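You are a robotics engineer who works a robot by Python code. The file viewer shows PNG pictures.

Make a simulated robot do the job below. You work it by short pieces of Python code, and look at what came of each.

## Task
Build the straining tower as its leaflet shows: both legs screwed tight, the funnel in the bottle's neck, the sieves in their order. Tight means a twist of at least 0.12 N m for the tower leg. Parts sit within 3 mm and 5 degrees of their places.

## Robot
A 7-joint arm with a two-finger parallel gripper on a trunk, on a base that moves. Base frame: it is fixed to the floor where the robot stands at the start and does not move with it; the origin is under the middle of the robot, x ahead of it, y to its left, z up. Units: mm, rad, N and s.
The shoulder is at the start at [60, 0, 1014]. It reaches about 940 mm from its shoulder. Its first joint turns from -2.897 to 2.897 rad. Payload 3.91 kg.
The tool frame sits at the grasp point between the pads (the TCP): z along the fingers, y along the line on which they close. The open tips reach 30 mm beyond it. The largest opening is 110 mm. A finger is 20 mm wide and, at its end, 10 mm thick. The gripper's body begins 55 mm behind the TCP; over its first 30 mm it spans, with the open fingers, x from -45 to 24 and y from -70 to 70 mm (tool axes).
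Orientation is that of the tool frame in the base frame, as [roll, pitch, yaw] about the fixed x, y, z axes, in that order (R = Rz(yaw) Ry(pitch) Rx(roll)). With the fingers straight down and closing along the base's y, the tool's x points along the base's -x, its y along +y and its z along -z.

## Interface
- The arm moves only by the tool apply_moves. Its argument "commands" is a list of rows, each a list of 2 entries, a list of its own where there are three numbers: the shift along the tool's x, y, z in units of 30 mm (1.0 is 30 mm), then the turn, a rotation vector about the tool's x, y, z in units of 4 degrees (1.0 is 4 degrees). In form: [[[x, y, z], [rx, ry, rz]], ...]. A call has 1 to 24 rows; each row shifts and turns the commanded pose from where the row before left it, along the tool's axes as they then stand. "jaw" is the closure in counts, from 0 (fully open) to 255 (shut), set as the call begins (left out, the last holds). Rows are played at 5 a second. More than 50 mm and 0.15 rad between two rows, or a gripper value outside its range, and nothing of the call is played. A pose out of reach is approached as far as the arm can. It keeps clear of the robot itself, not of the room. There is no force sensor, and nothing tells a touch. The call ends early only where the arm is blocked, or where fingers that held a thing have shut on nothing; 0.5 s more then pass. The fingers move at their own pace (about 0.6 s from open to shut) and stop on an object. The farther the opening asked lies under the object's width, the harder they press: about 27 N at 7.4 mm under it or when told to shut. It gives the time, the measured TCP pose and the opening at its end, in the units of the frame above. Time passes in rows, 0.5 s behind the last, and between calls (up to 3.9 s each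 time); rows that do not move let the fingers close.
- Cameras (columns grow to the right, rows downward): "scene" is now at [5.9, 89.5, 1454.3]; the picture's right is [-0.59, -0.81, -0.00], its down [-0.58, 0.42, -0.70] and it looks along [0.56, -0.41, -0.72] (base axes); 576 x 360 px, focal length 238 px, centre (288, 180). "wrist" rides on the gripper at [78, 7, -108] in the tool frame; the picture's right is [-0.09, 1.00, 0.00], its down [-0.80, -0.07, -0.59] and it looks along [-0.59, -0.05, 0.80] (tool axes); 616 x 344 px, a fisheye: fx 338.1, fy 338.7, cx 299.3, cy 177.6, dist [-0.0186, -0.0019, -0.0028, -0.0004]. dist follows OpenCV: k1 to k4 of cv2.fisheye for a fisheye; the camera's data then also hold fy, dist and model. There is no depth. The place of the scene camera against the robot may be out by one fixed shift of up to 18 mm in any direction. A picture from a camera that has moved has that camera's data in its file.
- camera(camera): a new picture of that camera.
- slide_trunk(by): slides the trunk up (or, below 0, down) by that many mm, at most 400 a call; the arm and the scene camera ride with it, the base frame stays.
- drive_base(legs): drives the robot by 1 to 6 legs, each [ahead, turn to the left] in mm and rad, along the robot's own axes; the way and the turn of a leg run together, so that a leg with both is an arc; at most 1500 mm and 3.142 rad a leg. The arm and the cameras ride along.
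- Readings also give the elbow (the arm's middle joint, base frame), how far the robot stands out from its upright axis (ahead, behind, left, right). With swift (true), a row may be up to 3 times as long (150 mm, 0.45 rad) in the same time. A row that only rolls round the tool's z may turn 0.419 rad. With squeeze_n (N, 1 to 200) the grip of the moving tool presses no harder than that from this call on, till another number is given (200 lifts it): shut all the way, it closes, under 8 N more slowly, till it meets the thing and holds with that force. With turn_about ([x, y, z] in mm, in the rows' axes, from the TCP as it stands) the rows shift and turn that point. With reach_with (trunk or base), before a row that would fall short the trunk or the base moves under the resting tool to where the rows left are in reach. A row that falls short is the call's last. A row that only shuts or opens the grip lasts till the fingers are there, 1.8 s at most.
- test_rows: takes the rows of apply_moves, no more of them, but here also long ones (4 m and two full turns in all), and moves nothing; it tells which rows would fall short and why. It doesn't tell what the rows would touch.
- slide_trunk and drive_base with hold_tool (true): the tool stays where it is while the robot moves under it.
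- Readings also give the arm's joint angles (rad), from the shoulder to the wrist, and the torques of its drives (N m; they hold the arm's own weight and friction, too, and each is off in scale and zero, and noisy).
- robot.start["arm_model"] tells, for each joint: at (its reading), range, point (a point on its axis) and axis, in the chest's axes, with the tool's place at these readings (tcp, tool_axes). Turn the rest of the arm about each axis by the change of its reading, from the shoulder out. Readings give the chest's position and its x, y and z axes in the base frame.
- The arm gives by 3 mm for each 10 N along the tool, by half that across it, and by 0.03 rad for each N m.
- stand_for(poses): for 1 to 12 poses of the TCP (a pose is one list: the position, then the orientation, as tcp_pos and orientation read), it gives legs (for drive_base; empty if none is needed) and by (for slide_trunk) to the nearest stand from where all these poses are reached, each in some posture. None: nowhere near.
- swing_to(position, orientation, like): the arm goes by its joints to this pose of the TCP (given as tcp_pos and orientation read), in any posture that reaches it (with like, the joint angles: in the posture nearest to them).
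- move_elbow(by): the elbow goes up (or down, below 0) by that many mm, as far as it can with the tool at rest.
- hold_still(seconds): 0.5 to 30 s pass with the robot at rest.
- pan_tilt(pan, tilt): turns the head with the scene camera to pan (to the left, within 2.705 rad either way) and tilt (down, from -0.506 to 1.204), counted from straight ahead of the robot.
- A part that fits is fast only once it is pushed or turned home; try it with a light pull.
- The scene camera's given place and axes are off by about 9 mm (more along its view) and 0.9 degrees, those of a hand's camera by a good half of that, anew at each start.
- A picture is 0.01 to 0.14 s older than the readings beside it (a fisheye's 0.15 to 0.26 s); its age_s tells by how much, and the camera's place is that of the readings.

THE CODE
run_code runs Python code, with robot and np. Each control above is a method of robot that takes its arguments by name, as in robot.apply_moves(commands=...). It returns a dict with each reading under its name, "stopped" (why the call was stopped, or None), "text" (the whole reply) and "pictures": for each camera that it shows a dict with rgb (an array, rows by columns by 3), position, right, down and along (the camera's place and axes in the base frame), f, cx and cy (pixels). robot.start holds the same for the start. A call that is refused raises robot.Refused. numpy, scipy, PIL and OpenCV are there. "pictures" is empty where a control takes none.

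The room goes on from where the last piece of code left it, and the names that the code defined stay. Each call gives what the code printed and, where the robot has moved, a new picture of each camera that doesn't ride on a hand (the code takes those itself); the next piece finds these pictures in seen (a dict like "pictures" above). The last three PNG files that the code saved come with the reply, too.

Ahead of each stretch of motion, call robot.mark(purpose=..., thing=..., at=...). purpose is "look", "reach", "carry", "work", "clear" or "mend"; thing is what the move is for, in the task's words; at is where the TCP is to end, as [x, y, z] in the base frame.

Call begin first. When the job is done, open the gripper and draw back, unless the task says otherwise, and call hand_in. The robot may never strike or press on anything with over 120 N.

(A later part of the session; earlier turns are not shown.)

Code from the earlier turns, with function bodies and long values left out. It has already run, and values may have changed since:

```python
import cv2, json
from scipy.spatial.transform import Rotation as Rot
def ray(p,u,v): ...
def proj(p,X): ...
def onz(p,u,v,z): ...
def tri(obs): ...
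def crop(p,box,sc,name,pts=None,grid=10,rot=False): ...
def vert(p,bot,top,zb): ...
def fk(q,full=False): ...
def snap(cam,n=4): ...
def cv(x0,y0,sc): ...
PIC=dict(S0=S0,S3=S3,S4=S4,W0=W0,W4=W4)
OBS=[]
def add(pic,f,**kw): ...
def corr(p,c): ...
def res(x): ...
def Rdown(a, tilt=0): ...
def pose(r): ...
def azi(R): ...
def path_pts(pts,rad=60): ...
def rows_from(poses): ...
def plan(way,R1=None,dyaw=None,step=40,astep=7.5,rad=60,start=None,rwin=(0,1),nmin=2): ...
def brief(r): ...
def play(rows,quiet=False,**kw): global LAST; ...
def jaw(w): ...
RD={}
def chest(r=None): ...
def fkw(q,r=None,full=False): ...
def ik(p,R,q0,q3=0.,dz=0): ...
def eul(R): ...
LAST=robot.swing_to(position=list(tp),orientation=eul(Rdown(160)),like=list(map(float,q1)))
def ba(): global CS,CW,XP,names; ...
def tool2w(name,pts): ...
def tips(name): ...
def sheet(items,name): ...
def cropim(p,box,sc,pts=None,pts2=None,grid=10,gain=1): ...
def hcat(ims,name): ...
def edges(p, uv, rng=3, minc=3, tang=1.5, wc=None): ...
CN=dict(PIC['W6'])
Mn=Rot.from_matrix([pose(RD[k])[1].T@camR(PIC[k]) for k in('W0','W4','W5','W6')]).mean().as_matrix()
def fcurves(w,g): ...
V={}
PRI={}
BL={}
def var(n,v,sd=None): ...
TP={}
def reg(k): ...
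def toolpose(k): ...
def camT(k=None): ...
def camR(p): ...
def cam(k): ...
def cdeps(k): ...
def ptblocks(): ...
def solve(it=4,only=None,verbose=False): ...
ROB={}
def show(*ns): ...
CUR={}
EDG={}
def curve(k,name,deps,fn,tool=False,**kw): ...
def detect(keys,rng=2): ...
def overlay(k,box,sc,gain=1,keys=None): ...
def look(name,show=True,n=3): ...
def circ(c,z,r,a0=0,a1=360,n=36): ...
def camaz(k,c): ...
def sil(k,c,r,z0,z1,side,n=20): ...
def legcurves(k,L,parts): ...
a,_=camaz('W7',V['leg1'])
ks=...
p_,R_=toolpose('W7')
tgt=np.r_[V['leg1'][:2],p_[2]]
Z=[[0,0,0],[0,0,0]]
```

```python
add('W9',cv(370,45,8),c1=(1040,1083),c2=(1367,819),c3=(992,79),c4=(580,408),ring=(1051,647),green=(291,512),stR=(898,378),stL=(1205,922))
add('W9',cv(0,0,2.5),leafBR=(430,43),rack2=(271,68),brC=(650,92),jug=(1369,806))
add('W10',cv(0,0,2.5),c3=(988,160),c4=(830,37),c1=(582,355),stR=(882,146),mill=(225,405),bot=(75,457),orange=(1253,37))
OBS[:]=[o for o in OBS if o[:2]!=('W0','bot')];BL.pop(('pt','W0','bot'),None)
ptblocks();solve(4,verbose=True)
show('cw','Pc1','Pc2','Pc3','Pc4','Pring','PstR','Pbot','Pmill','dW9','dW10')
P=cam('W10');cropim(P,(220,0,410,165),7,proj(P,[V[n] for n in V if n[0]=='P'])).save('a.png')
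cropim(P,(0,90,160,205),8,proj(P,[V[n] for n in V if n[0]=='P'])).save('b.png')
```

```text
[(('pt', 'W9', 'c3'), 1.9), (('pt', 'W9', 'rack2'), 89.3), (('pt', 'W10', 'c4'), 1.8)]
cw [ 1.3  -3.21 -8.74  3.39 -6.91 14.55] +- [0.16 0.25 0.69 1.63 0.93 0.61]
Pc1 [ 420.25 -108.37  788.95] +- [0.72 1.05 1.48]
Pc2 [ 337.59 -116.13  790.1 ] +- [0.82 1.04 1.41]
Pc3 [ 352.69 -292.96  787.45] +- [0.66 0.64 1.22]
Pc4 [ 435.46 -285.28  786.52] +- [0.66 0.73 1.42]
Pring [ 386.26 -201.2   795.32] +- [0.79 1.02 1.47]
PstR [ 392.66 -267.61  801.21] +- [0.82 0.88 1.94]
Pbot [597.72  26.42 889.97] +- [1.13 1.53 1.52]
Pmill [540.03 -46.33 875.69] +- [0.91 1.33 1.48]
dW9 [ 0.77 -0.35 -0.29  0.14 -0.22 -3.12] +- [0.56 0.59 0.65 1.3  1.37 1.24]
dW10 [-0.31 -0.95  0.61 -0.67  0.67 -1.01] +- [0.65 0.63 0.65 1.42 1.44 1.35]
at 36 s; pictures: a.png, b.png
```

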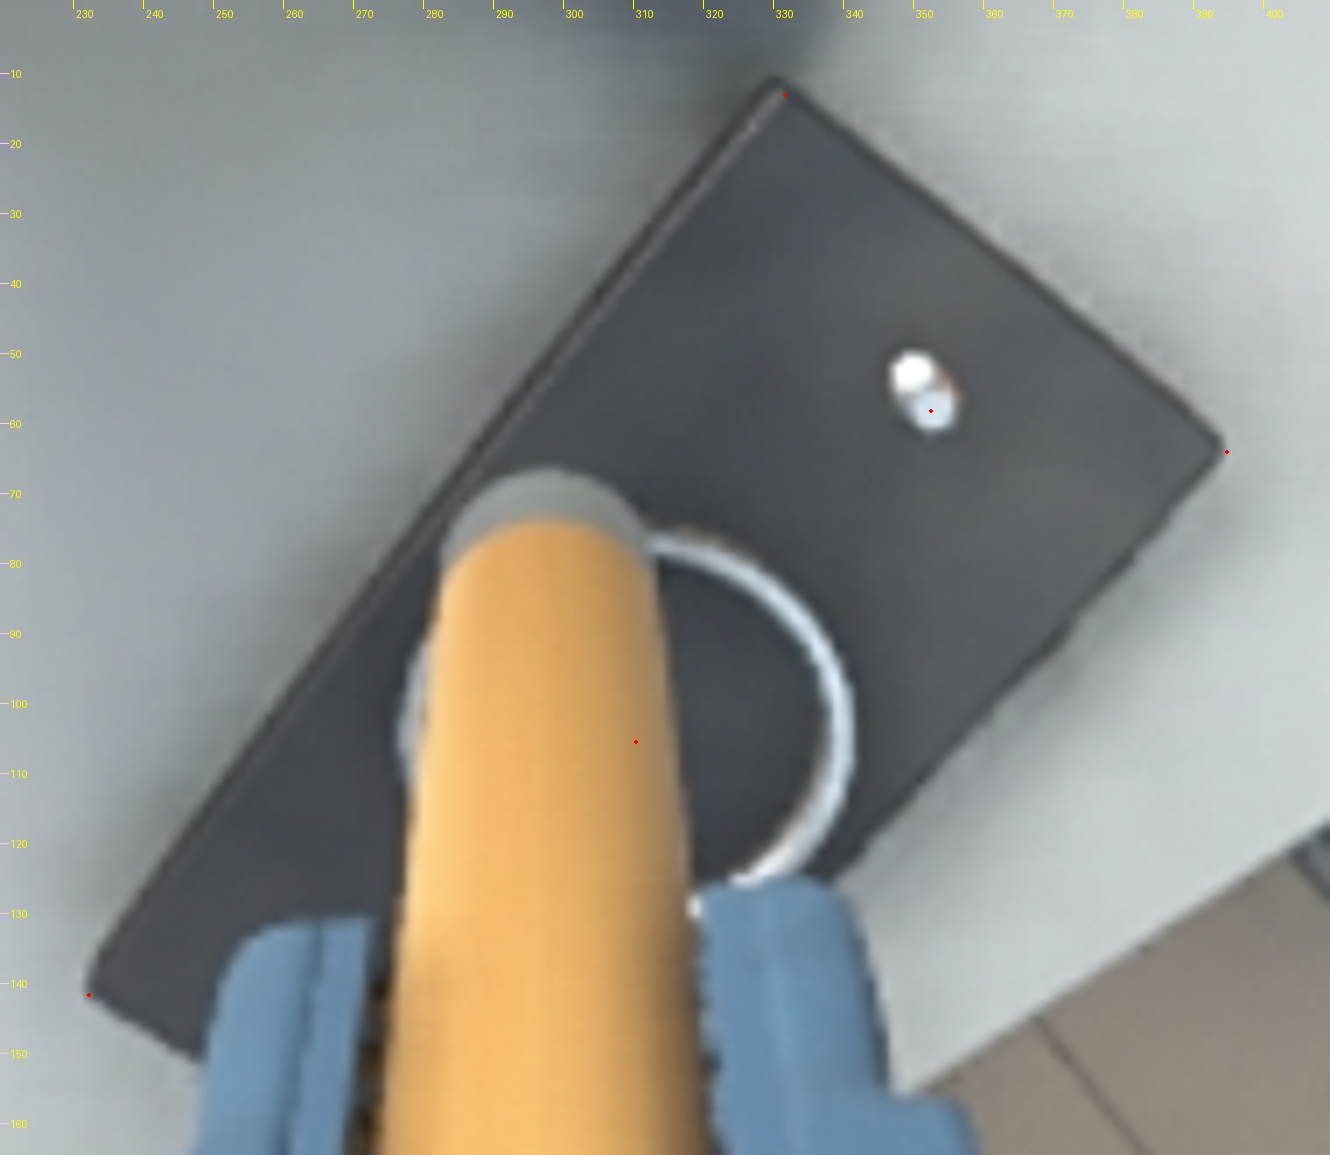

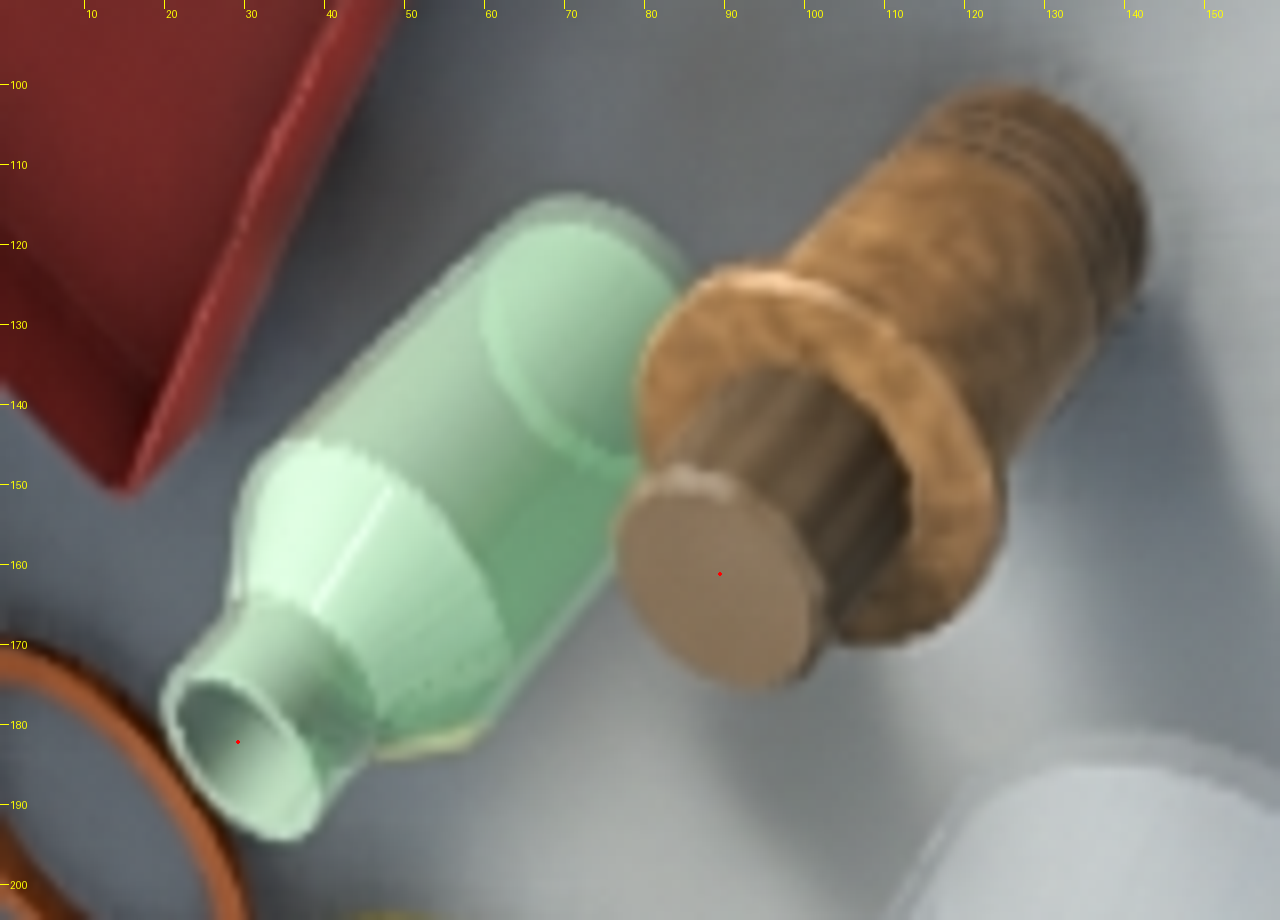

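```python
OBS[:]=[(o[0],'rack1')+o[2:] if o[:2]==('W9','rack2') else o for o in OBS];BL.pop(('pt','W9','rack2'))
ptblocks();solve(3,verbose=True)
sL=2*V['Pring']-V['PstR'];print(sL)
rows=plan([[sL[0],sL[1],978]],Rdown(398),step=25,astep=8.4,start=toolpose('W10'))
t=robot.test_rows(commands=rows+[[[0,0,2.4],[0,0,0]]]);print(len(rows),t['text'])
if 'every row' in t['text']:
    play(rows);look('W11',False)
    P=cam('W11');cropim(P,(200,0,500,260),5,proj(P,[V[n] for n in V if n[0]=='P'])).save('a.png')
```

```text
[(('pt', 'W9', 'c3'), 1.9), (('pt', 'W10', 'c4'), 1.6), (('pt', 'W9', 'rack1'), 2.2)]
[ 379.73 -134.86  789.48]
12 every row is in reach
t 38.8 tcp [ 380.6 -133.1  975.1] az 38.16 z [ 1.6 -2. ] w 21.2 q [0.066, 0.654, 0.991, 2.149, -0.815, 0.778, -2.402] tq [0.41, -14.79, 4.67, -5.26, -0.14, -0.08, -0.01] elb [308.3, -389.0, 1413.7] chz 1122.9 
cam-tcp [-0.56  0.01  0.95] [ 0.18 -0.39 -0.8 ]
at 39 s; pictures: scene, a.png
```

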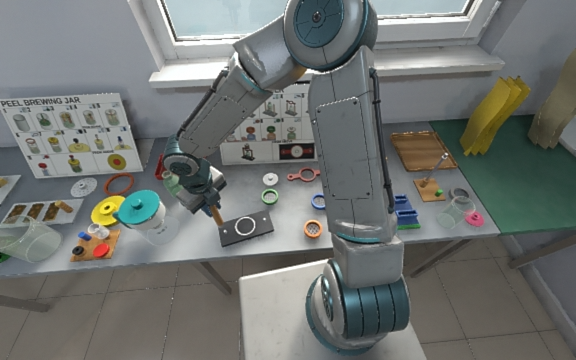

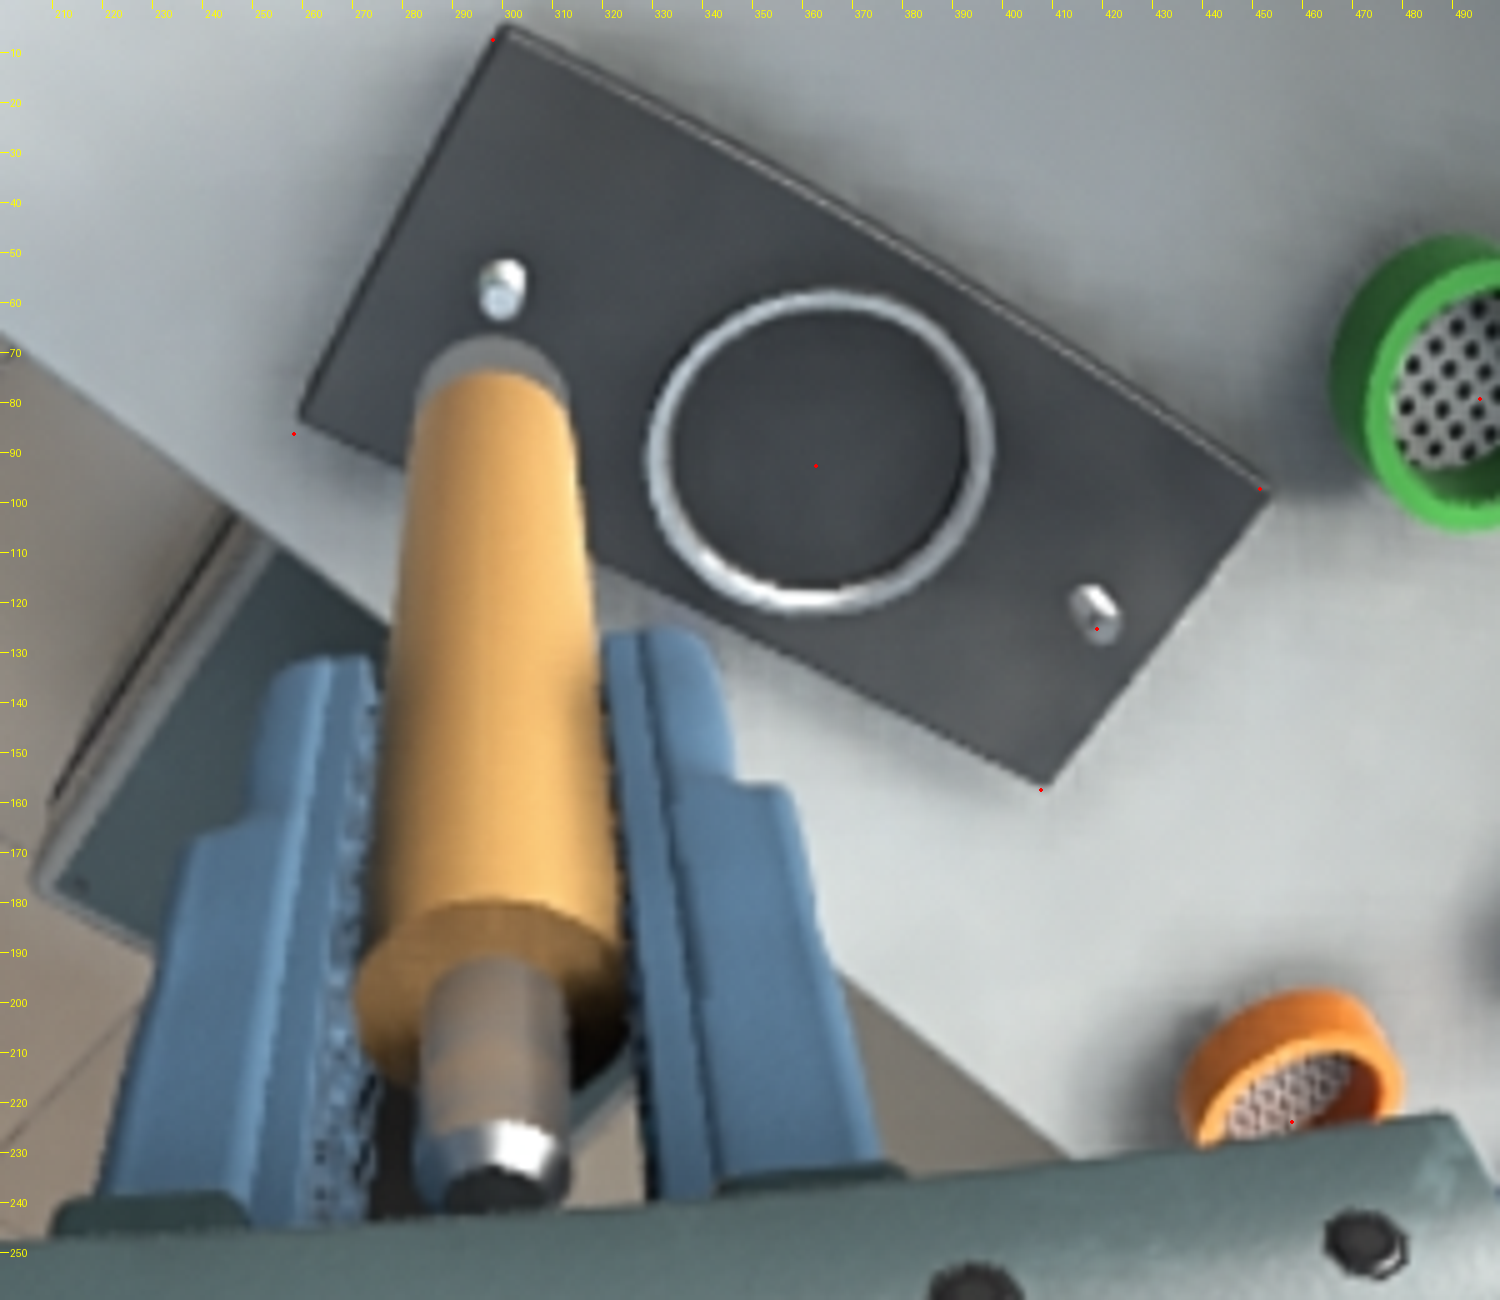

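```python
add('W11',cv(200,0,5),stL=(500,301),stR=(1101,627),c2=(296,417),c3=(1045,791),c4=(1272,500),c1=(506,30),ring=(821,451))
for key in [k for k in BL if k[0]=='pt' and k[1][0]=='W' and k[2] in('c1','c2','c3','c4','ring')]: pass
ptblocks();solve(3)
MASK={}
def hullmask(m,uv,grow=3):
    h=cv2.convexHull(np.round(uv).astype(np.int32));cv2.fillConvexPoly(m,h,1);cv2.polylines(m,[h],True,1,2*grow+1)
def mkmask(k,held=(),world=()):
    m=np.zeros((344,616),np.uint8);C=camT();w=RD[k]['width']/2
    cv2.fillPoly(m,[np.array([[75,344],[78,285],[98,244],[300,238],[494,217],[525,280],[545,344]],np.int32)],1)
    for sy in(1,-1):
        hullmask(m,proj(C,[[x,sy*y,z] for x in(-10,10) for y in(w,w+10) for z in(30,-45)]),2)
        hullmask(m,proj(C,[[x,sy*y,z] for x in(-10,10) for y in(w,w+15) for z in(3,-48)]),2)
    for X in held: hullmask(m,proj(C,X),2)
    for X in world: hullmask(m,proj(cam(k),X),2)
    MASK[k]=m
def detect(keys,rng=2):
    for key in keys:
        deps,fn,tool,kw=CUR[key];k=key[0];kw=dict(kw);sig=kw.pop('sig',.4);mk=kw.pop('mask',None)
        C=(lambda:camT()) if tool else (lambda k=k:cam(k))
        e,i,n=edges(PIC[k],proj(C(),fn()),rng=min(rng,kw.pop('maxr',9)),**kw)
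        m=mk if mk is not None else (None if tool else MASK.get(k))
        if m is not None and len(e):
            ok=m[np.clip(np.round(e[:,1]).astype(int),0,343),np.clip(np.round(e[:,0]).astype(int),0,615)]==0;e,i,n=e[ok],i[ok],n[ok]
        EDG[key]=e
        if not len(e): BL.pop(key,None);continue
        infl=max(1,np.sqrt(len(e)/5));ROB[key]=1.2/infl
        BL[key]=((['cw'] if tool else cdeps(k))+deps,lambda C=C,fn=fn,e=e,i=i,n=n,s=sig*infl:((proj(C(),fn()[i])-e)*n).sum(1)/s)
cs_=np.array([V['Pc%d'%i] for i in(1,2,3,4)]);ax=cs_[:2].mean(0)-cs_[2:].mean(0)
var('pl0',[*cs_.mean(0)[:2],np.degrees(np.arctan2(ax[1],ax[0]))],20);var('zt',[776.],10)
var('pld',[np.linalg.norm(ax)/2,41.5,12],5);var('rng',[32,28.5,6],3);var('std',[67,4.3,13,3.3],[3,1,3,1])
def plp(pl,a,b,z=0):
    t=np.radians(V[pl][2]);a,b=np.broadcast_arrays(np.array(a,float),np.array(b,float))
    return np.stack([V[pl][0]+a*np.cos(t)-b*np.sin(t),V[pl][1]+a*np.sin(t)+b*np.cos(t),a*0+V['zt'][0]+V['pld'][2]+z],-1)
def platecurves(k,pl,studs=(1,-1),ring=True):
    keys=[];o=cam(k)['position'];t=np.radians(V[pl][2]);d=o[:2]-V[pl][:2];oa=d@[np.cos(t),np.sin(t)];ob=d@[-np.sin(t),np.cos(t)]
    dp=[pl,'zt','pld'];u=np.linspace(-.93,.93,30);v=np.linspace(-.88,.88,14);D=V['pld']
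    def c(n,fn,dep=[],**kw): curve(k,n,dp+dep,fn,**kw);keys.append((k,n))
    for s in(1,-1):
        nb=s*ob>D[1];na=s*oa>D[0]
        c(('plL',s),lambda s=s,nb=nb:plp(pl,u*V['pld'][0],s*V['pld'][1],-V['pld'][2]*nb))
        c(('plS',s),lambda s=s,na=na:plp(pl,s*V['pld'][0],v*V['pld'][1],-V['pld'][2]*na))
        if s in studs:
            S=lambda s=s:plp(pl,s*V['std'][0],0);a,_=camaz(k,S())
            c(('stb',s),lambda S=S,a=a:circ(S(),S()[2],V['std'][1],a-85,a+85,8),['std'],tang=.5,maxr=1.5)
            c(('stt',s),lambda S=S,a=a:circ(S(),S()[2]+V['std'][2],V['std'][3],a+125,a+235,5),['std'],tang=.5,maxr=1.5)
    if ring:
        c('ro',lambda:circ(V[pl],plp(pl,0,0)[2]+V['rng'][2],V['rng'][0]),['rng'],wc=RW,maxr=2)
        c('ri',lambda:circ(V[pl],plp(pl,0,0)[2]+V['rng'][2],V['rng'][1]),['rng'],wc=-RW,maxr=2)
    return keys
RW=-np.ones(3)*.6   # normals of a world circle point outward in the picture
legT=np.r_[circ([0,0],123,11.5),circ([0,0],-30,11.5)]
ks=[]
for k in('W0','W4','W9','W10','W11'):
    mkmask(k,[legT] if k not in('W0','W4') else []);ks+=platecurves(k,'pl0')
for key in [k for k in BL if k[0]=='pt' and k[1][0]=='W' and k[2] in('c1','c2','c3','c4','ring','green','orange','brC','blue')]: ROB[key]=.7
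for rng in(3,2,1.5): detect(ks,rng);solve(2,verbose=rng<2)
show('cw','pl0','zt','pld','rng','std','dW9','dW10','dW11','PstL','PstR','leg1');print(plp('pl0',[V['std'][0],-V['std'][0]],0))
overlay('W11',(250,0,470,170),7).save('a.png');hcat([overlay('W9',(430,40,550,190),6),overlay('W10',(225,0,400,150),6)],'b.png')
```

```text
[(('pt', 'W9', 'c4'), 4.1), (('pt', 'W9', 'brC'), 1.7), (('pt', 'W10', 'c4'), 2.6), (('pt', 'W9', 'rack1'), 2.6), (('pt', 'W11', 'c1'), 1.7), (('W4', ('stt', -1)), 2.7)]
cw [ 1.4  -3.39 -8.52  2.34 -7.51 14.68] +- [0.14 0.22 0.66 1.43 0.86 0.6 ]
pl0 [ 387.41 -200.96   94.71] +- [0.44 0.47 0.09]
zt [777.04] +- [0.92]
pld [89.67 42.41 11.78] +- [0.21 0.14 0.5 ]
rng [33.12 28.95  6.86] +- [0.15 0.17 0.35]
std [67.95  3.48 13.14  3.25] +- [0.16 0.14 0.53 0.28]
dW9 [ 0.97 -0.51 -0.49 -0.03 -0.48 -4.73] +- [0.52 0.51 0.55 1.2  1.32 1.1 ]
dW10 [-0.34 -1.45  0.44 -1.26  0.36 -2.29] +- [0.54 0.53 0.55 1.37 1.4  1.29]
dW11 [-0.68  0.18  0.27  0.08  0.63  1.51] +- [0.55 0.59 0.54 1.39 1.43 1.27]
PstL [ 381.59 -133.23  802.16] +- [0.63 0.67 1.29]
PstR [ 392.88 -267.86  801.7 ] +- [0.55 0.55 1.1 ]
leg1 [ 637.35 -644.21  916.46] +- [0.69 0.5  1.1 ]
[[ 381.84 -133.24  788.82]
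 [ 392.99 -268.69  788.82]]
at 39 s; pictures: a.png, b.png
```

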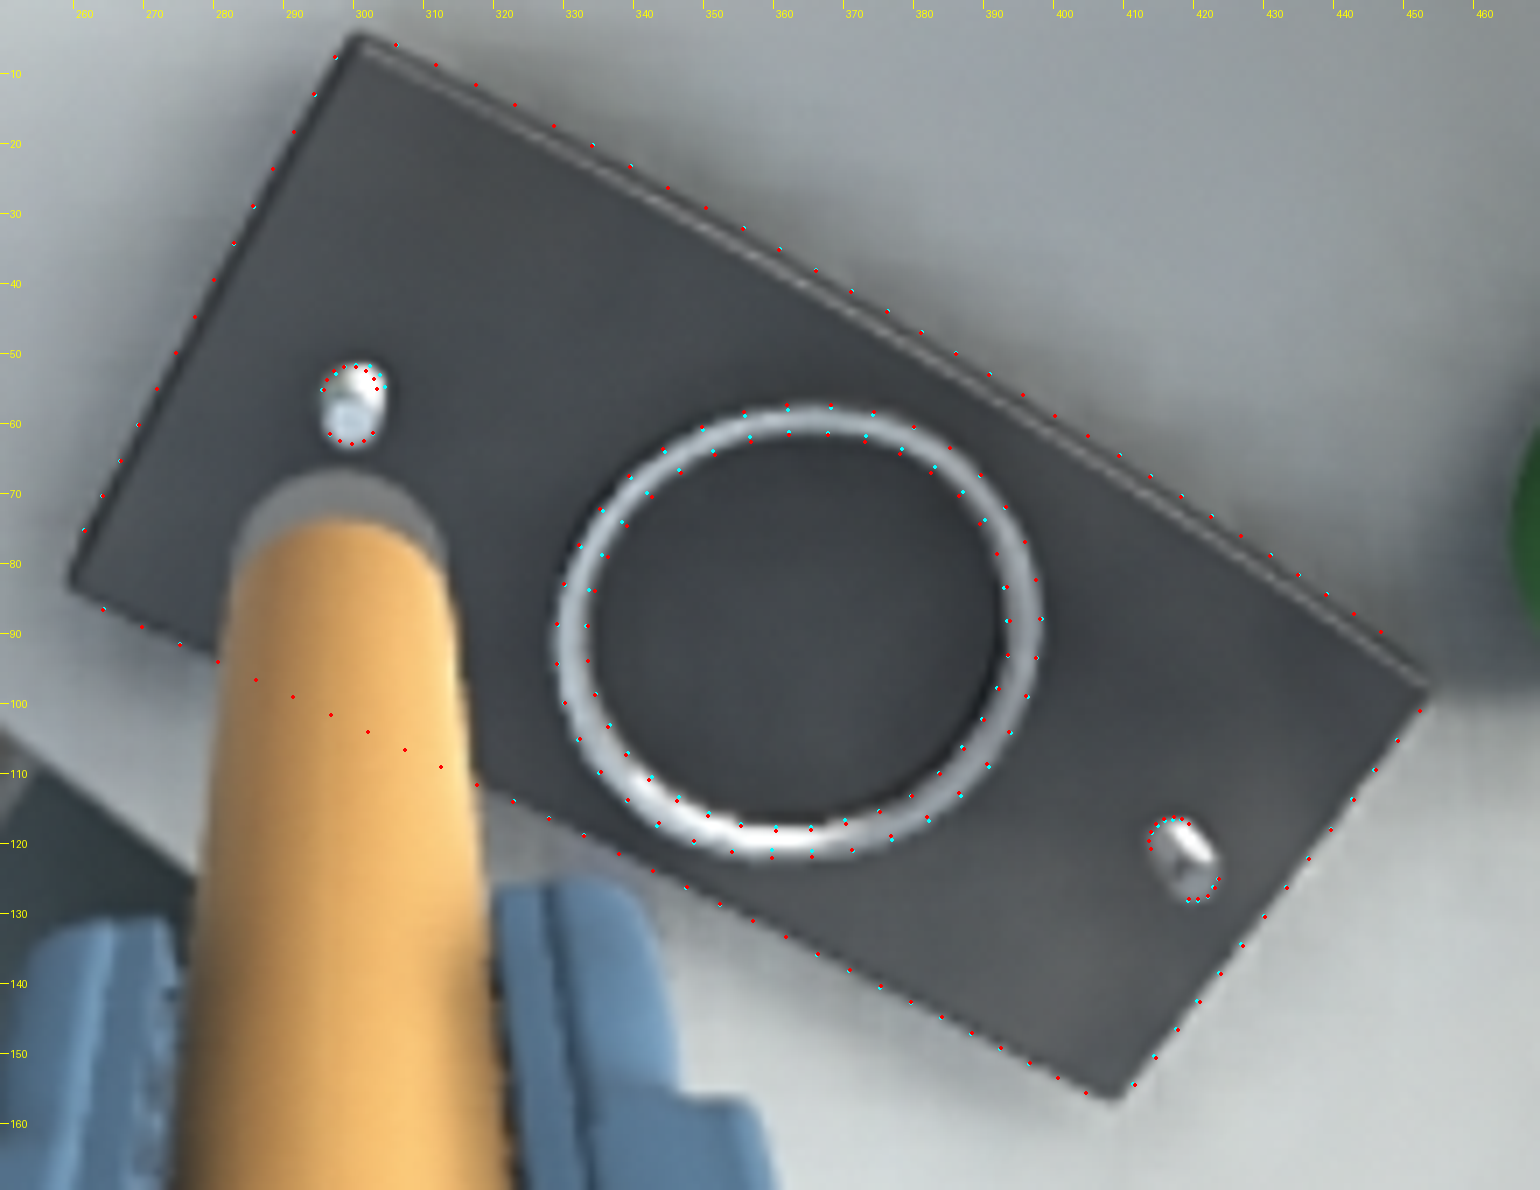

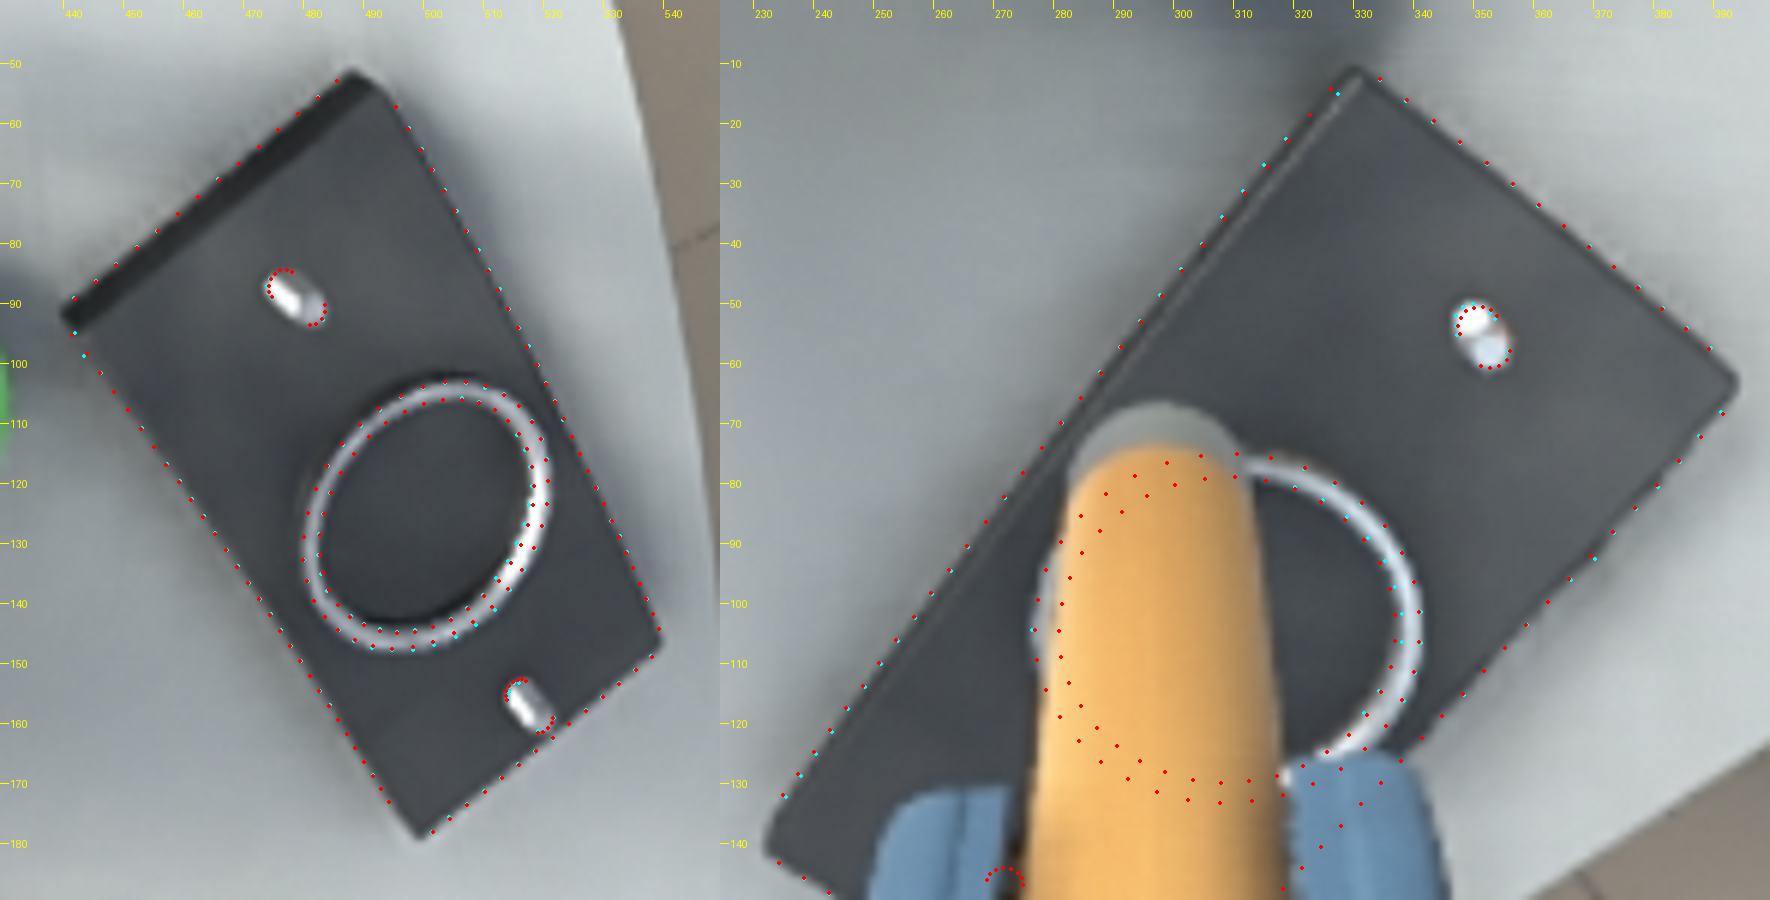

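```python
DP=np.array([.9,.9,.9,2,2,3])
for n in V:
    if n.startswith('dW'): PRI[n]=(np.zeros(6),DP)
def reg(k):
    p1,R1=pose(RD[k]);R2_=camR(PIC[k])@Mn.T;p2=PIC[k]['position']-R2_@CN['position']
    TP[k]=((p1+p2)/2,Rot.from_matrix([R1,R2_]).mean().as_matrix());var('d'+k,np.zeros(6),DP)
    return p2-p1,Rot.from_matrix(R2_@R1.T).as_rotvec()*1000
def heldleg(k,H,parts=('top','sl','sr','fer','bot','pb')):
    if H not in V: var(H,[-.5,0,-12,0,0],[2,1,5,3,2])
    def C(s):
        h=V[H];L=V['legdim'][2];return np.array([h[0]+(h[3]-h[0])*s/L,h[1]+(h[4]-h[1])*s/L,h[2]+s])
    def S(side):
        o=camT()['position'];out=[]
        for s in np.linspace(52,112,14):
            c=C(s);d=o-c;b=np.arctan2(d[1],d[0])+side*np.arccos(V['legdim'][0]/np.hypot(d[0],d[1]));out.append(c+V['legdim'][0]*np.array([np.cos(b),np.sin(b),0]))
        return np.array(out)
    D=lambda i:V['legdim'][i];cc=lambda s,r,a,n:circ(C(s),C(s)[2],r,6-a,6+a,n)
    F=dict(top=lambda:cc(0,D(0),70,20),sl=lambda:S(1),sr=lambda:S(-1),fer=lambda:cc(D(2)-D(1),D(0),55,10),bot=lambda:cc(D(2),V['rfer'][0],70,14),pb=lambda:cc(0,D(4),70,10))
    for n in parts: curve(k,(H,n),[H,'legdim','rfer'],F[n],tool=True,minc=2)
    return [(k,(H,n)) for n in parts]
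ks=heldleg('W10','h1')+heldleg('W11','h1')+heldleg('W8','h1',('top','fer','pb'))
add('W8',cv(220,50,4),rack1=(1187-640,166));ptblocks()
mkmask('W8');ks+=legcurves('W8','leg1',['top','fer','pb'])
for rng in(3,1.5): detect(ks,rng);solve(2,verbose=rng<2)
show('cw','h1','legdim','rfer','leg1','pl0','zt','dW11','Prack1')
p_,R_=toolpose('W11');h=V['h1'];foot=np.array([h[3],h[4],h[2]+V['legdim'][2]])
print('tool',p_,R_[:,2]*1000,'foot',p_+R_@foot,'top',p_+R_@h[:3],'stud',plp('pl0',V['std'][0],0,13))
overlay('W11',(260,45,340,230),6).save('a.png')
```

```text
[(('pt', 'W9', 'c4'), 3.7), (('pt', 'W10', 'c4'), 2.3), (('pt', 'W10', 'orange'), 1.5), (('W4', ('stt', -1)), 2.7)]
cw [ 1.34 -3.53 -8.75  1.31 -7.11 14.67] +- [0.16 0.23 0.66 1.51 0.93 0.61]
h1 [ -0.15  -0.05 -12.39  -0.03  -0.35] +- [0.81 0.11 1.08 0.56 0.13]
legdim [ 11.13  16.33 135.03  19.     5.63] +- [0.07 1.21 1.45 3.   0.06]
rfer [11.07] +- [0.29]
leg1 [ 636.9  -643.95  917.43] +- [0.65 0.5  1.  ]
pl0 [ 387.68 -200.74   94.65] +- [0.51 0.54 0.11]
zt [777.29] +- [0.97]
dW11 [-0.47  0.46  0.32  0.05  0.62  2.15] +- [0.63 0.67 0.6  1.78 1.86 1.93]
Prack1 [ 671.18 -615.79  781.1 ] +- [1.08 0.57 2.19]
tool [ 379.85 -132.64  975.9 ] [    1.18    -1.89 -1000.  ] foot [ 379.75 -132.61  853.25] top [ 379.69 -132.67  988.28] stud [ 382.17 -132.99  802.16]
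at 39 s; pictures: a.png
```

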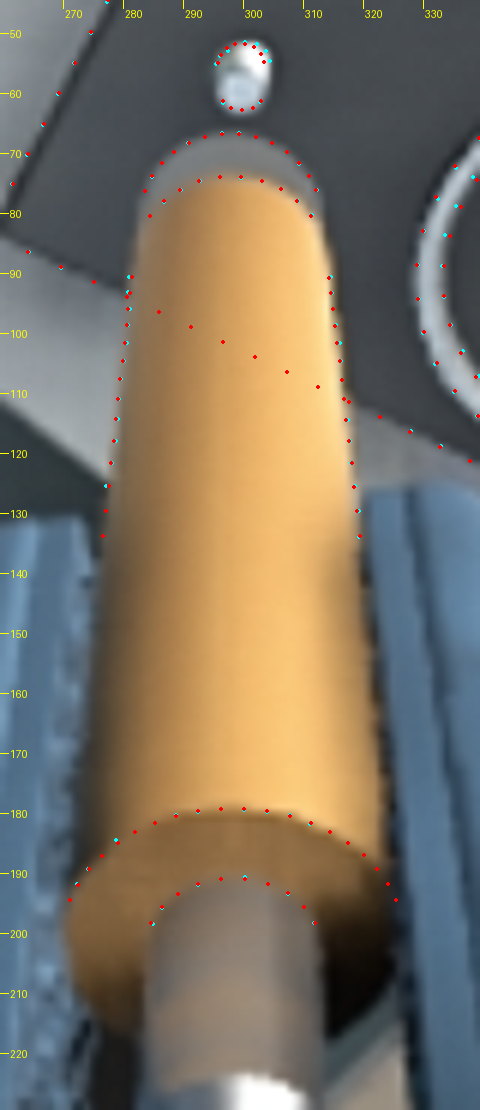

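```python
CMD=list(toolpose('W11'));LOG=[]
def play(rows,quiet=False,**kw):
    global LAST
    for i in range(0,len(rows),24):
        r=robot.apply_moves(commands=rows[i:i+24],**kw);LAST=r
        for d,w in rows[i:i+24]:
            CMD[0]=CMD[0]+CMD[1]@(30*np.array(d,float));CMD[1]=CMD[1]@Rot.from_rotvec(np.radians(4*np.array(w,float))).as_matrix()
        LOG.append((r,CMD[0].copy(),CMD[1].copy()))
        if r['stopped']: print('STOPPED',r['text']);CMD[:]=pose(r);break
    if not quiet:
        brief(r);p,R=pose(r);print('   meas-cmd',p-CMD[0],Rot.from_matrix(R@CMD[1].T).as_rotvec()*1000)
    return r
def footT(H): h=V[H];return np.array([h[3],h[4],h[2]+V['legdim'][2]])
def locplate(k,pl='pl0',held=(),world=(),studs=(1,-1),ring=True,rngs=(3,1.5)):
    mkmask(k,held,world);ks=platecurves(k,pl,studs,ring)
    for rng in rngs: detect(ks,rng);solve(3,only=['d'+k])
    r=np.concatenate([BL[q][1]() for q in ks if q in BL]);print(k,'d',V['d'+k],'n',len(r),'rms %.2f'%np.sqrt(np.mean(r**2)))
def legstate(k,H,s,pl='pl0'):
    p_,R_=toolpose(k);S=plp(pl,s*V['std'][0],0)
    print('tool',p_,R_[:2,2]*1000,'foot-studbase',p_+R_@footT(H)-S,'top',p_+R_@V[H][:3]-S)
S=plp('pl0',V['std'][0],0,13+4);Rt=Rdown(415);tp=S-Rt@footT('h1')
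play(plan([tp+[0,0,20],tp],Rt,step=14,start=toolpose('W11'),rwin=(0,.8)))
look('W12',False);locplate('W12',held=[legT]);legstate('W12','h1',1)
overlay('W12',(230,0,500,200),5).save('a.png')
```

```text
t 40.3 tcp [ 382.3 -135.8  929.7] az 54.77 z [0.1 1.2] w 21.2 q [0.028, 0.768, 0.932, 2.162, -0.991, 0.73, -2.562] tq [0.27, -15.96, 4.83, -3.98, -0.06, -0.07, 0.03] elb [342.0, -381.0, 1380.8] chz 1122.9 
   meas-cmd [-0.18 -2.63  0.89] [ 1.16 -0.09 -3.93]
cam-tcp [-1.11  0.93 -0.59] [ 0.95 -1.19 -1.16]
W12 d [-0.91  0.97  0.48  0.62  1.07  4.07] n 123 rms 0.68
tool [ 380.83 -134.36  929.88] [-0.39  2.25] foot-studbase [-1.7  -0.92 18.07] top [ -1.46  -1.49 153.1 ]
at 40 s; pictures: scene, a.png
```

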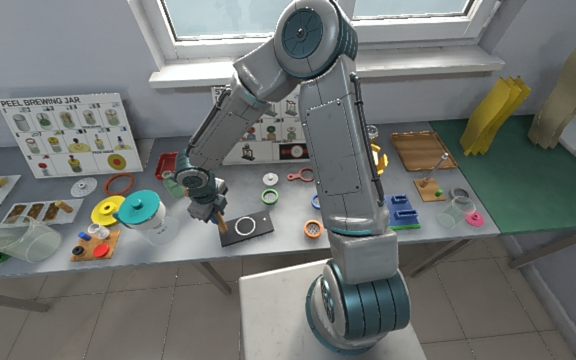

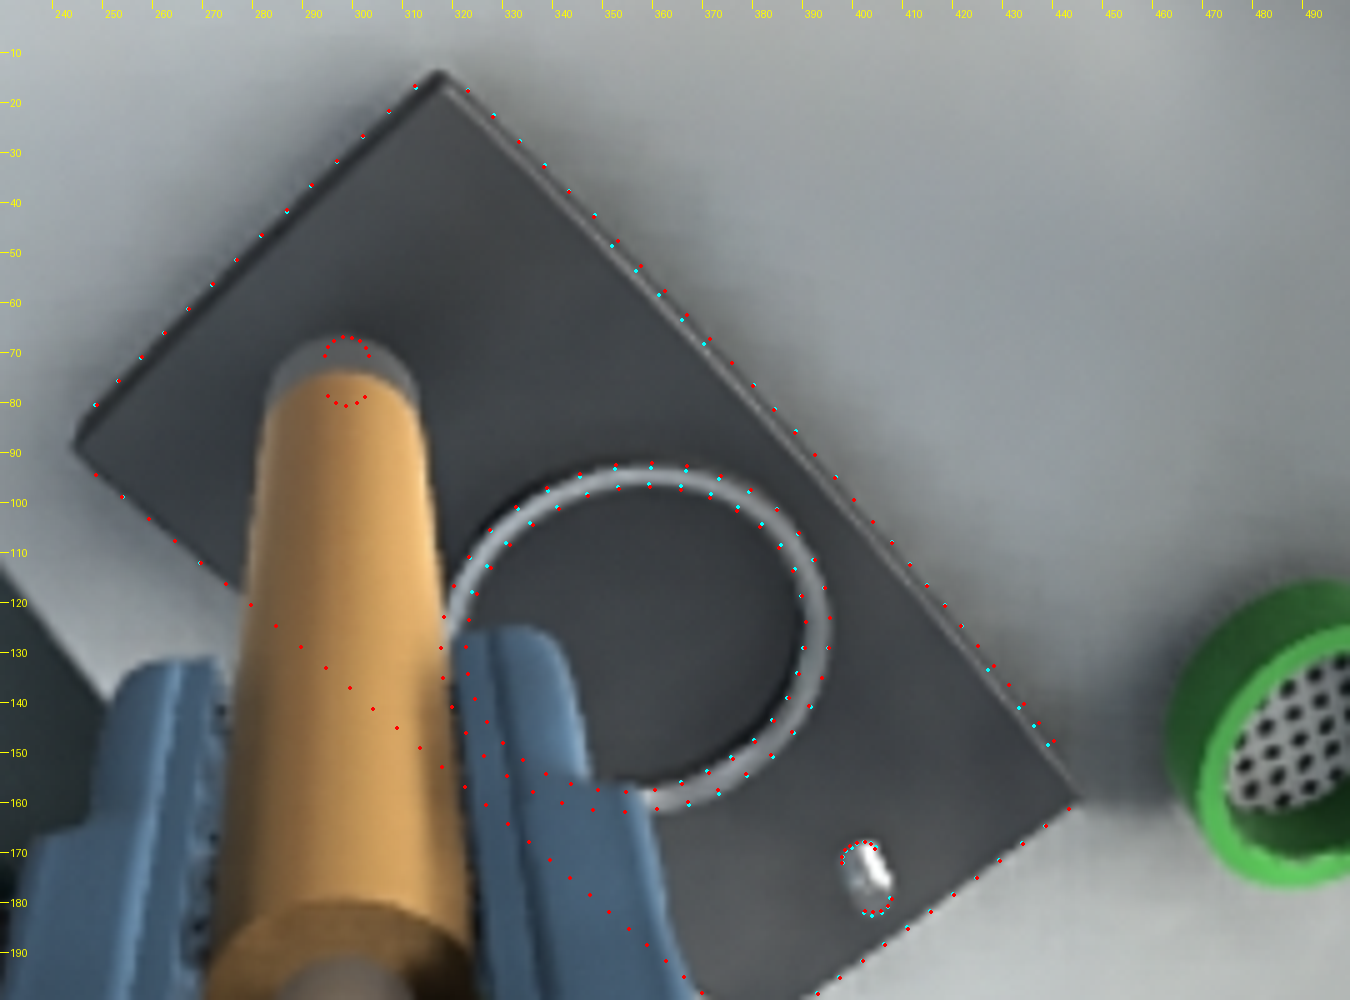

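```python
def rel(d,rv=(0,0,0),n=2,tail=0,**kw):
    # small move in base axes (mm, mrad)
    R=pose(LAST)[1];ps=[(np.array(d,float)*t,Rot.from_rotvec(np.array(rv,float)*t/1000).as_matrix()@R) for t in np.linspace(0,1,n+1)]
    return play(rows_from(ps)+[Z]*tail,**kw)
rel([1.7,0.9,-4.3])
look('W13',False);locplate('W13',held=[legT]);legstate('W13','h1',1)
```

```text
t 40.9 tcp [ 383.8 -133.6  925.5] az 54.77 z [0.1 1.2] w 21.2 q [0.017, 0.78, 0.92, 2.154, -1.002, 0.726, -2.555] tq [-0.2, -16.05, 4.69, -4.22, -0.12, -0.08, 0.01] elb [345.8, -379.2, 1379.8] chz 1122.9 
   meas-cmd [-0.38 -1.33  0.99] [ 1.16 -0.09 -3.93]
cam-tcp [ 0.11  0.49 -0.47] [-0.23 -0.29 -0.9 ]
W13 d [-1.57 -0.03  0.73  0.08  1.56  4.28] n 124 rms 0.69
tool [ 382.28 -133.38  925.99] [-1.33  1.12] foot-studbase [-0.37 -0.07 14.18] top [  0.    -0.5  149.21]
at 41 s; pictures: scene
```

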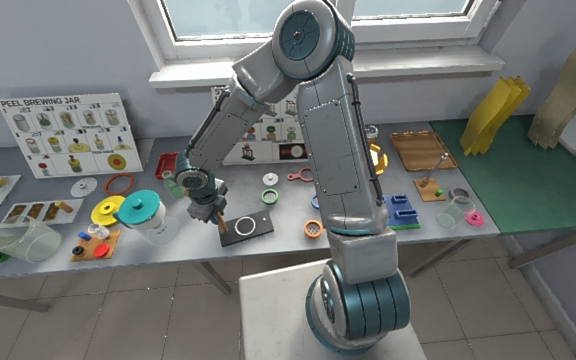

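```python
rel([0.3,0.05,-6],n=3)
look('W14',False);locplate('W14',held=[legT]);legstate('W14','h1',1)
def slip(k,H='h1'):
    n='h'+k;var(n,V[H],[.3,.3,5,1,1]);ks=heldleg(k,n)
    for rng in(4,1.5): detect(ks,rng);solve(3,only=[n])
    print('held',V[n],'d',V[n]-V[H]);return n
slip('W14')
```

```text
t 41.8 tcp [ 383.4 -132.9  918.8] az 54.72 z [-0.7  1.7] w 21.2 q [0.007, 0.791, 0.908, 2.152, -1.014, 0.719, -2.545] tq [-0.41, -15.62, 4.94, -4.8, -0.03, -0.02, -0.03] elb [346.1, -379.1, 1375.6] chz 1122.9 
   meas-cmd [-1.08 -0.68  0.29] [ 1.73  0.73 -4.93]
cam-tcp [ 0.83 -1.14  0.78] [-1.9  -1.27 -1.54]
W14 d [-0.98  0.42  1.16 -0.08  1.21  5.33] n 121 rms 0.68
tool [ 382.83 -133.06  920.35] [-1.3  0.7] foot-studbase [0.19 0.2  8.54] top [  0.55  -0.17 143.57]
held [ -0.06  -0.07 -12.53  -0.    -0.33] d [ 0.09 -0.02 -0.14  0.03  0.03]
at 42 s; pictures: scene
```

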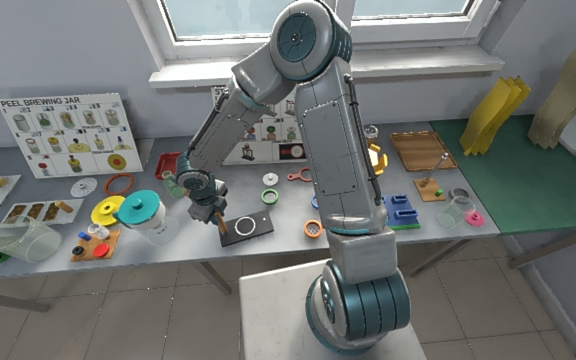

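```python
rel([0,0,-4.5],n=2)
look('W15',False);locplate('W15',held=[legT]);legstate('W15','h1',1);slip('W15')
```

```text
t 42.5 tcp [ 383.8 -133.6  916.6] az 54.72 z [1.4 2.7] w 21.2 q [0.002, 0.794, 0.899, 2.154, -1.023, 0.712, -2.538] tq [-0.36, -15.23, 3.93, -6.16, -0.61, -0.48, 0.04] elb [351.1, -377.2, 1374.1] chz 1123.0 
   meas-cmd [-0.68 -1.37  2.59] [ 2.69 -1.39 -4.93]
cam-tcp [-0.7  -0.96  1.81] [-0.93 -2.26 -1.03]
W15 d [-1.15  0.47 -0.15  0.85  1.22  5.37] n 122 rms 0.73
tool [ 382.3  -133.62  917.36] [1.3  3.08] foot-studbase [-0.02 -0.07  5.54] top [ -0.01  -0.75 140.58]
held [ -0.06  -0.11 -12.5   -0.12  -0.28] d [ 0.09 -0.06 -0.11 -0.09  0.07]
at 43 s; pictures: scene
```

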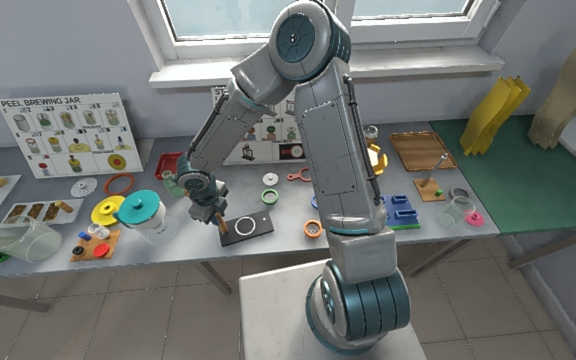

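```python
robot.mark(purpose="work",thing="first tower leg",at=[382,-133,912])
def roll(deg,per=20):
    n=int(np.ceil(abs(deg)/per));return [[[0,0,0],[0,0,deg/n/4]]]*n
play([[[0,0,1/30],[0,0,2]]]+roll(152))
look('W16',False);locplate('W16',held=[legT],rngs=(5,3,1.5));legstate('W16','h1',1);slip('W16')
overlay('W16',(100,0,500,250),4).save('a.png')
```

```text
t 44.8 tcp [ 383.6 -132.6  915.9] az -105.02 z [-0.6  0.2] w 21.2 q [-0.497, 0.583, 0.272, 2.149, -0.349, 0.45, -0.323] tq [0.07, -14.43, 0.4, -4.45, -0.01, -0.08, -0.01] elb [274.9, -279.8, 1419.4] chz 1122.9 
   meas-cmd [-0.88 -0.37  2.89] [ 0.15  0.57 -0.4 ]
cam-tcp [-0.05 -1.25  0.9 ] [ 0.08 -0.02 -0.43]
W16 d [-0.41  0.31  0.88 -0.81 -0.2   6.77] n 68 rms 1.02
tool [ 383.17 -132.92  917.23] [-0.36 -0.61] foot-studbase [ 1.3  -0.06  5.42] top [  1.08   0.21 140.45]
held [ -0.16  -0.14 -12.42  -0.07  -0.16] d [-0.01 -0.09 -0.03 -0.03  0.19]
at 45 s; pictures: scene, a.png
```

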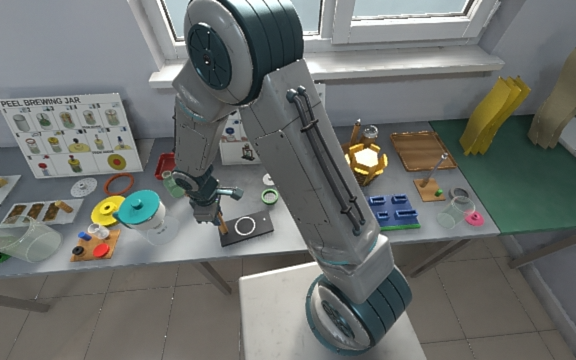

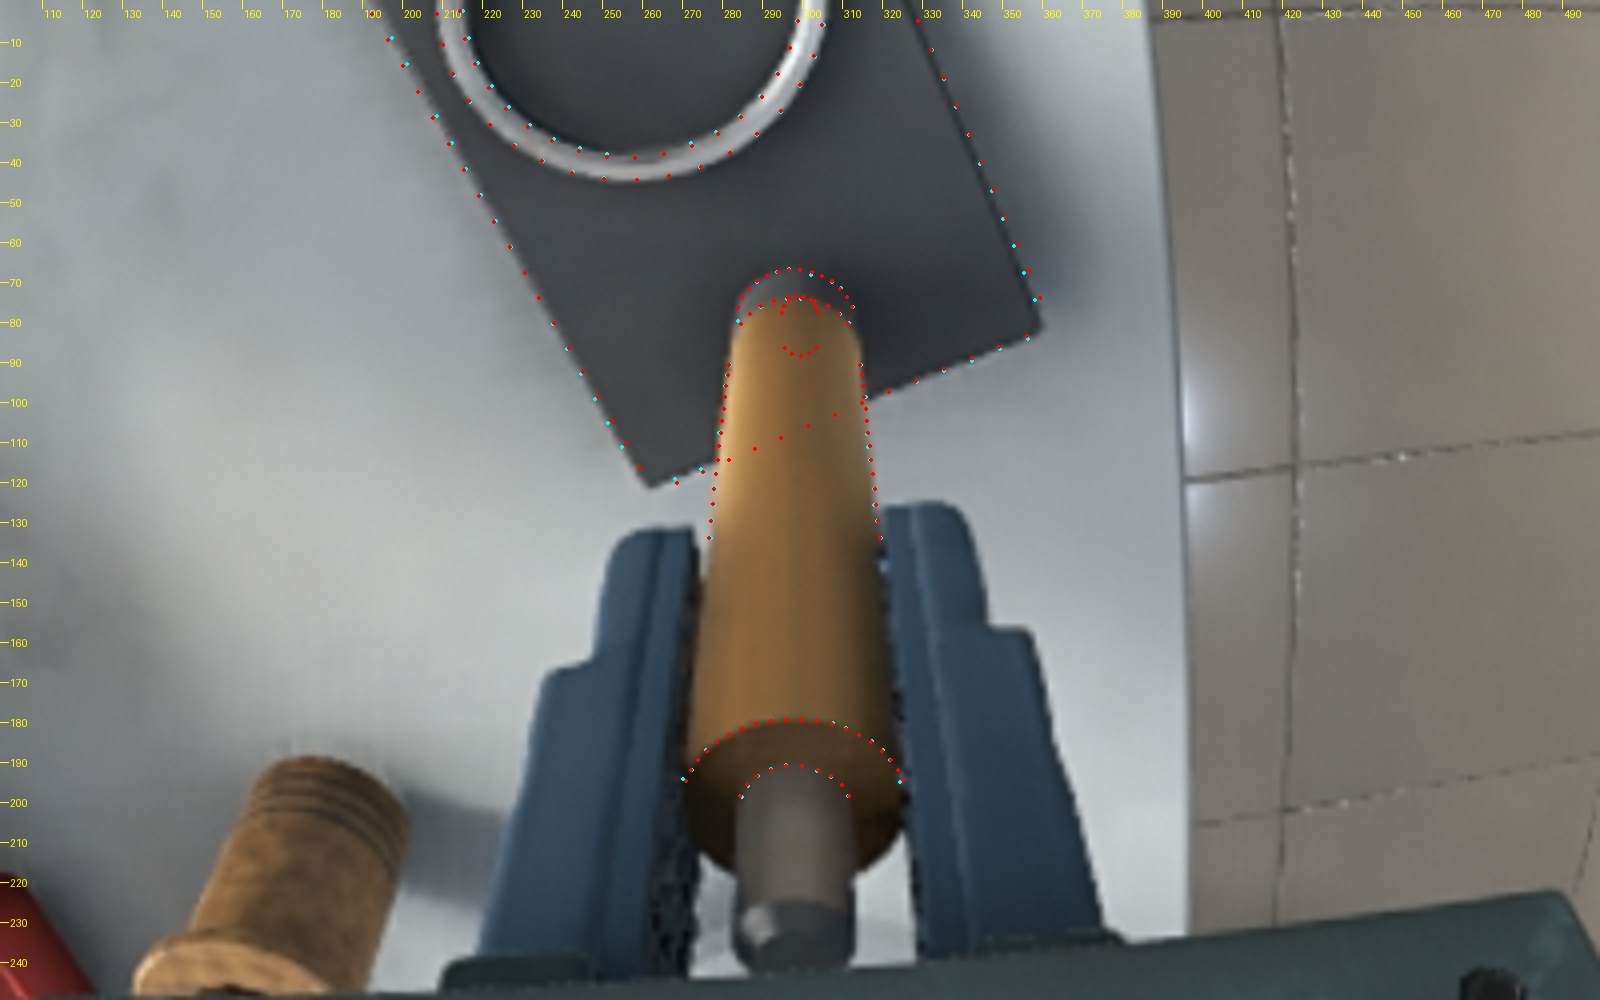

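```python
print(robot.test_rows(commands=roll(260))['text'])
play(roll(180))
look('W17',False);locplate('W17',held=[legT],rngs=(5,3,1.5));legstate('W17','h1',1);slip('W17')
overlay('W17',(100,0,500,250),4).save('a.png')
```

```text
every row is in reach
t 47.1 tcp [ 384.2 -133.   916.7] az 74.77 z [ 1.5 -0.4] w 21.2 q [-1.143, 0.628, -0.501, 2.152, 0.621, 0.506, 1.95] tq [-1.04, -14.35, -2.08, -5.13, 0.37, -0.4, 0.01] elb [193.3, -181.6, 1413.8] chz 1123.0 
   meas-cmd [-0.28 -0.77  3.69] [-0.42 -1.54 -4.  ]
cam-tcp [-0.41 -0.4  -0.4 ] [1.72 1.51 0.31]
W17 d [-0.12  0.21 -0.27  1.18  0.75  3.11] n 54 rms 1.31
tool [ 383.87 -132.99  916.23] [0.02 1.62] foot-studbase [1.35 0.26 4.42] top [  1.61  -0.15 139.45]
held [ -0.06  -0.1  -12.55   0.04  -0.17] d [ 0.09 -0.05 -0.16  0.08  0.19]
at 47 s; pictures: scene, a.png
```

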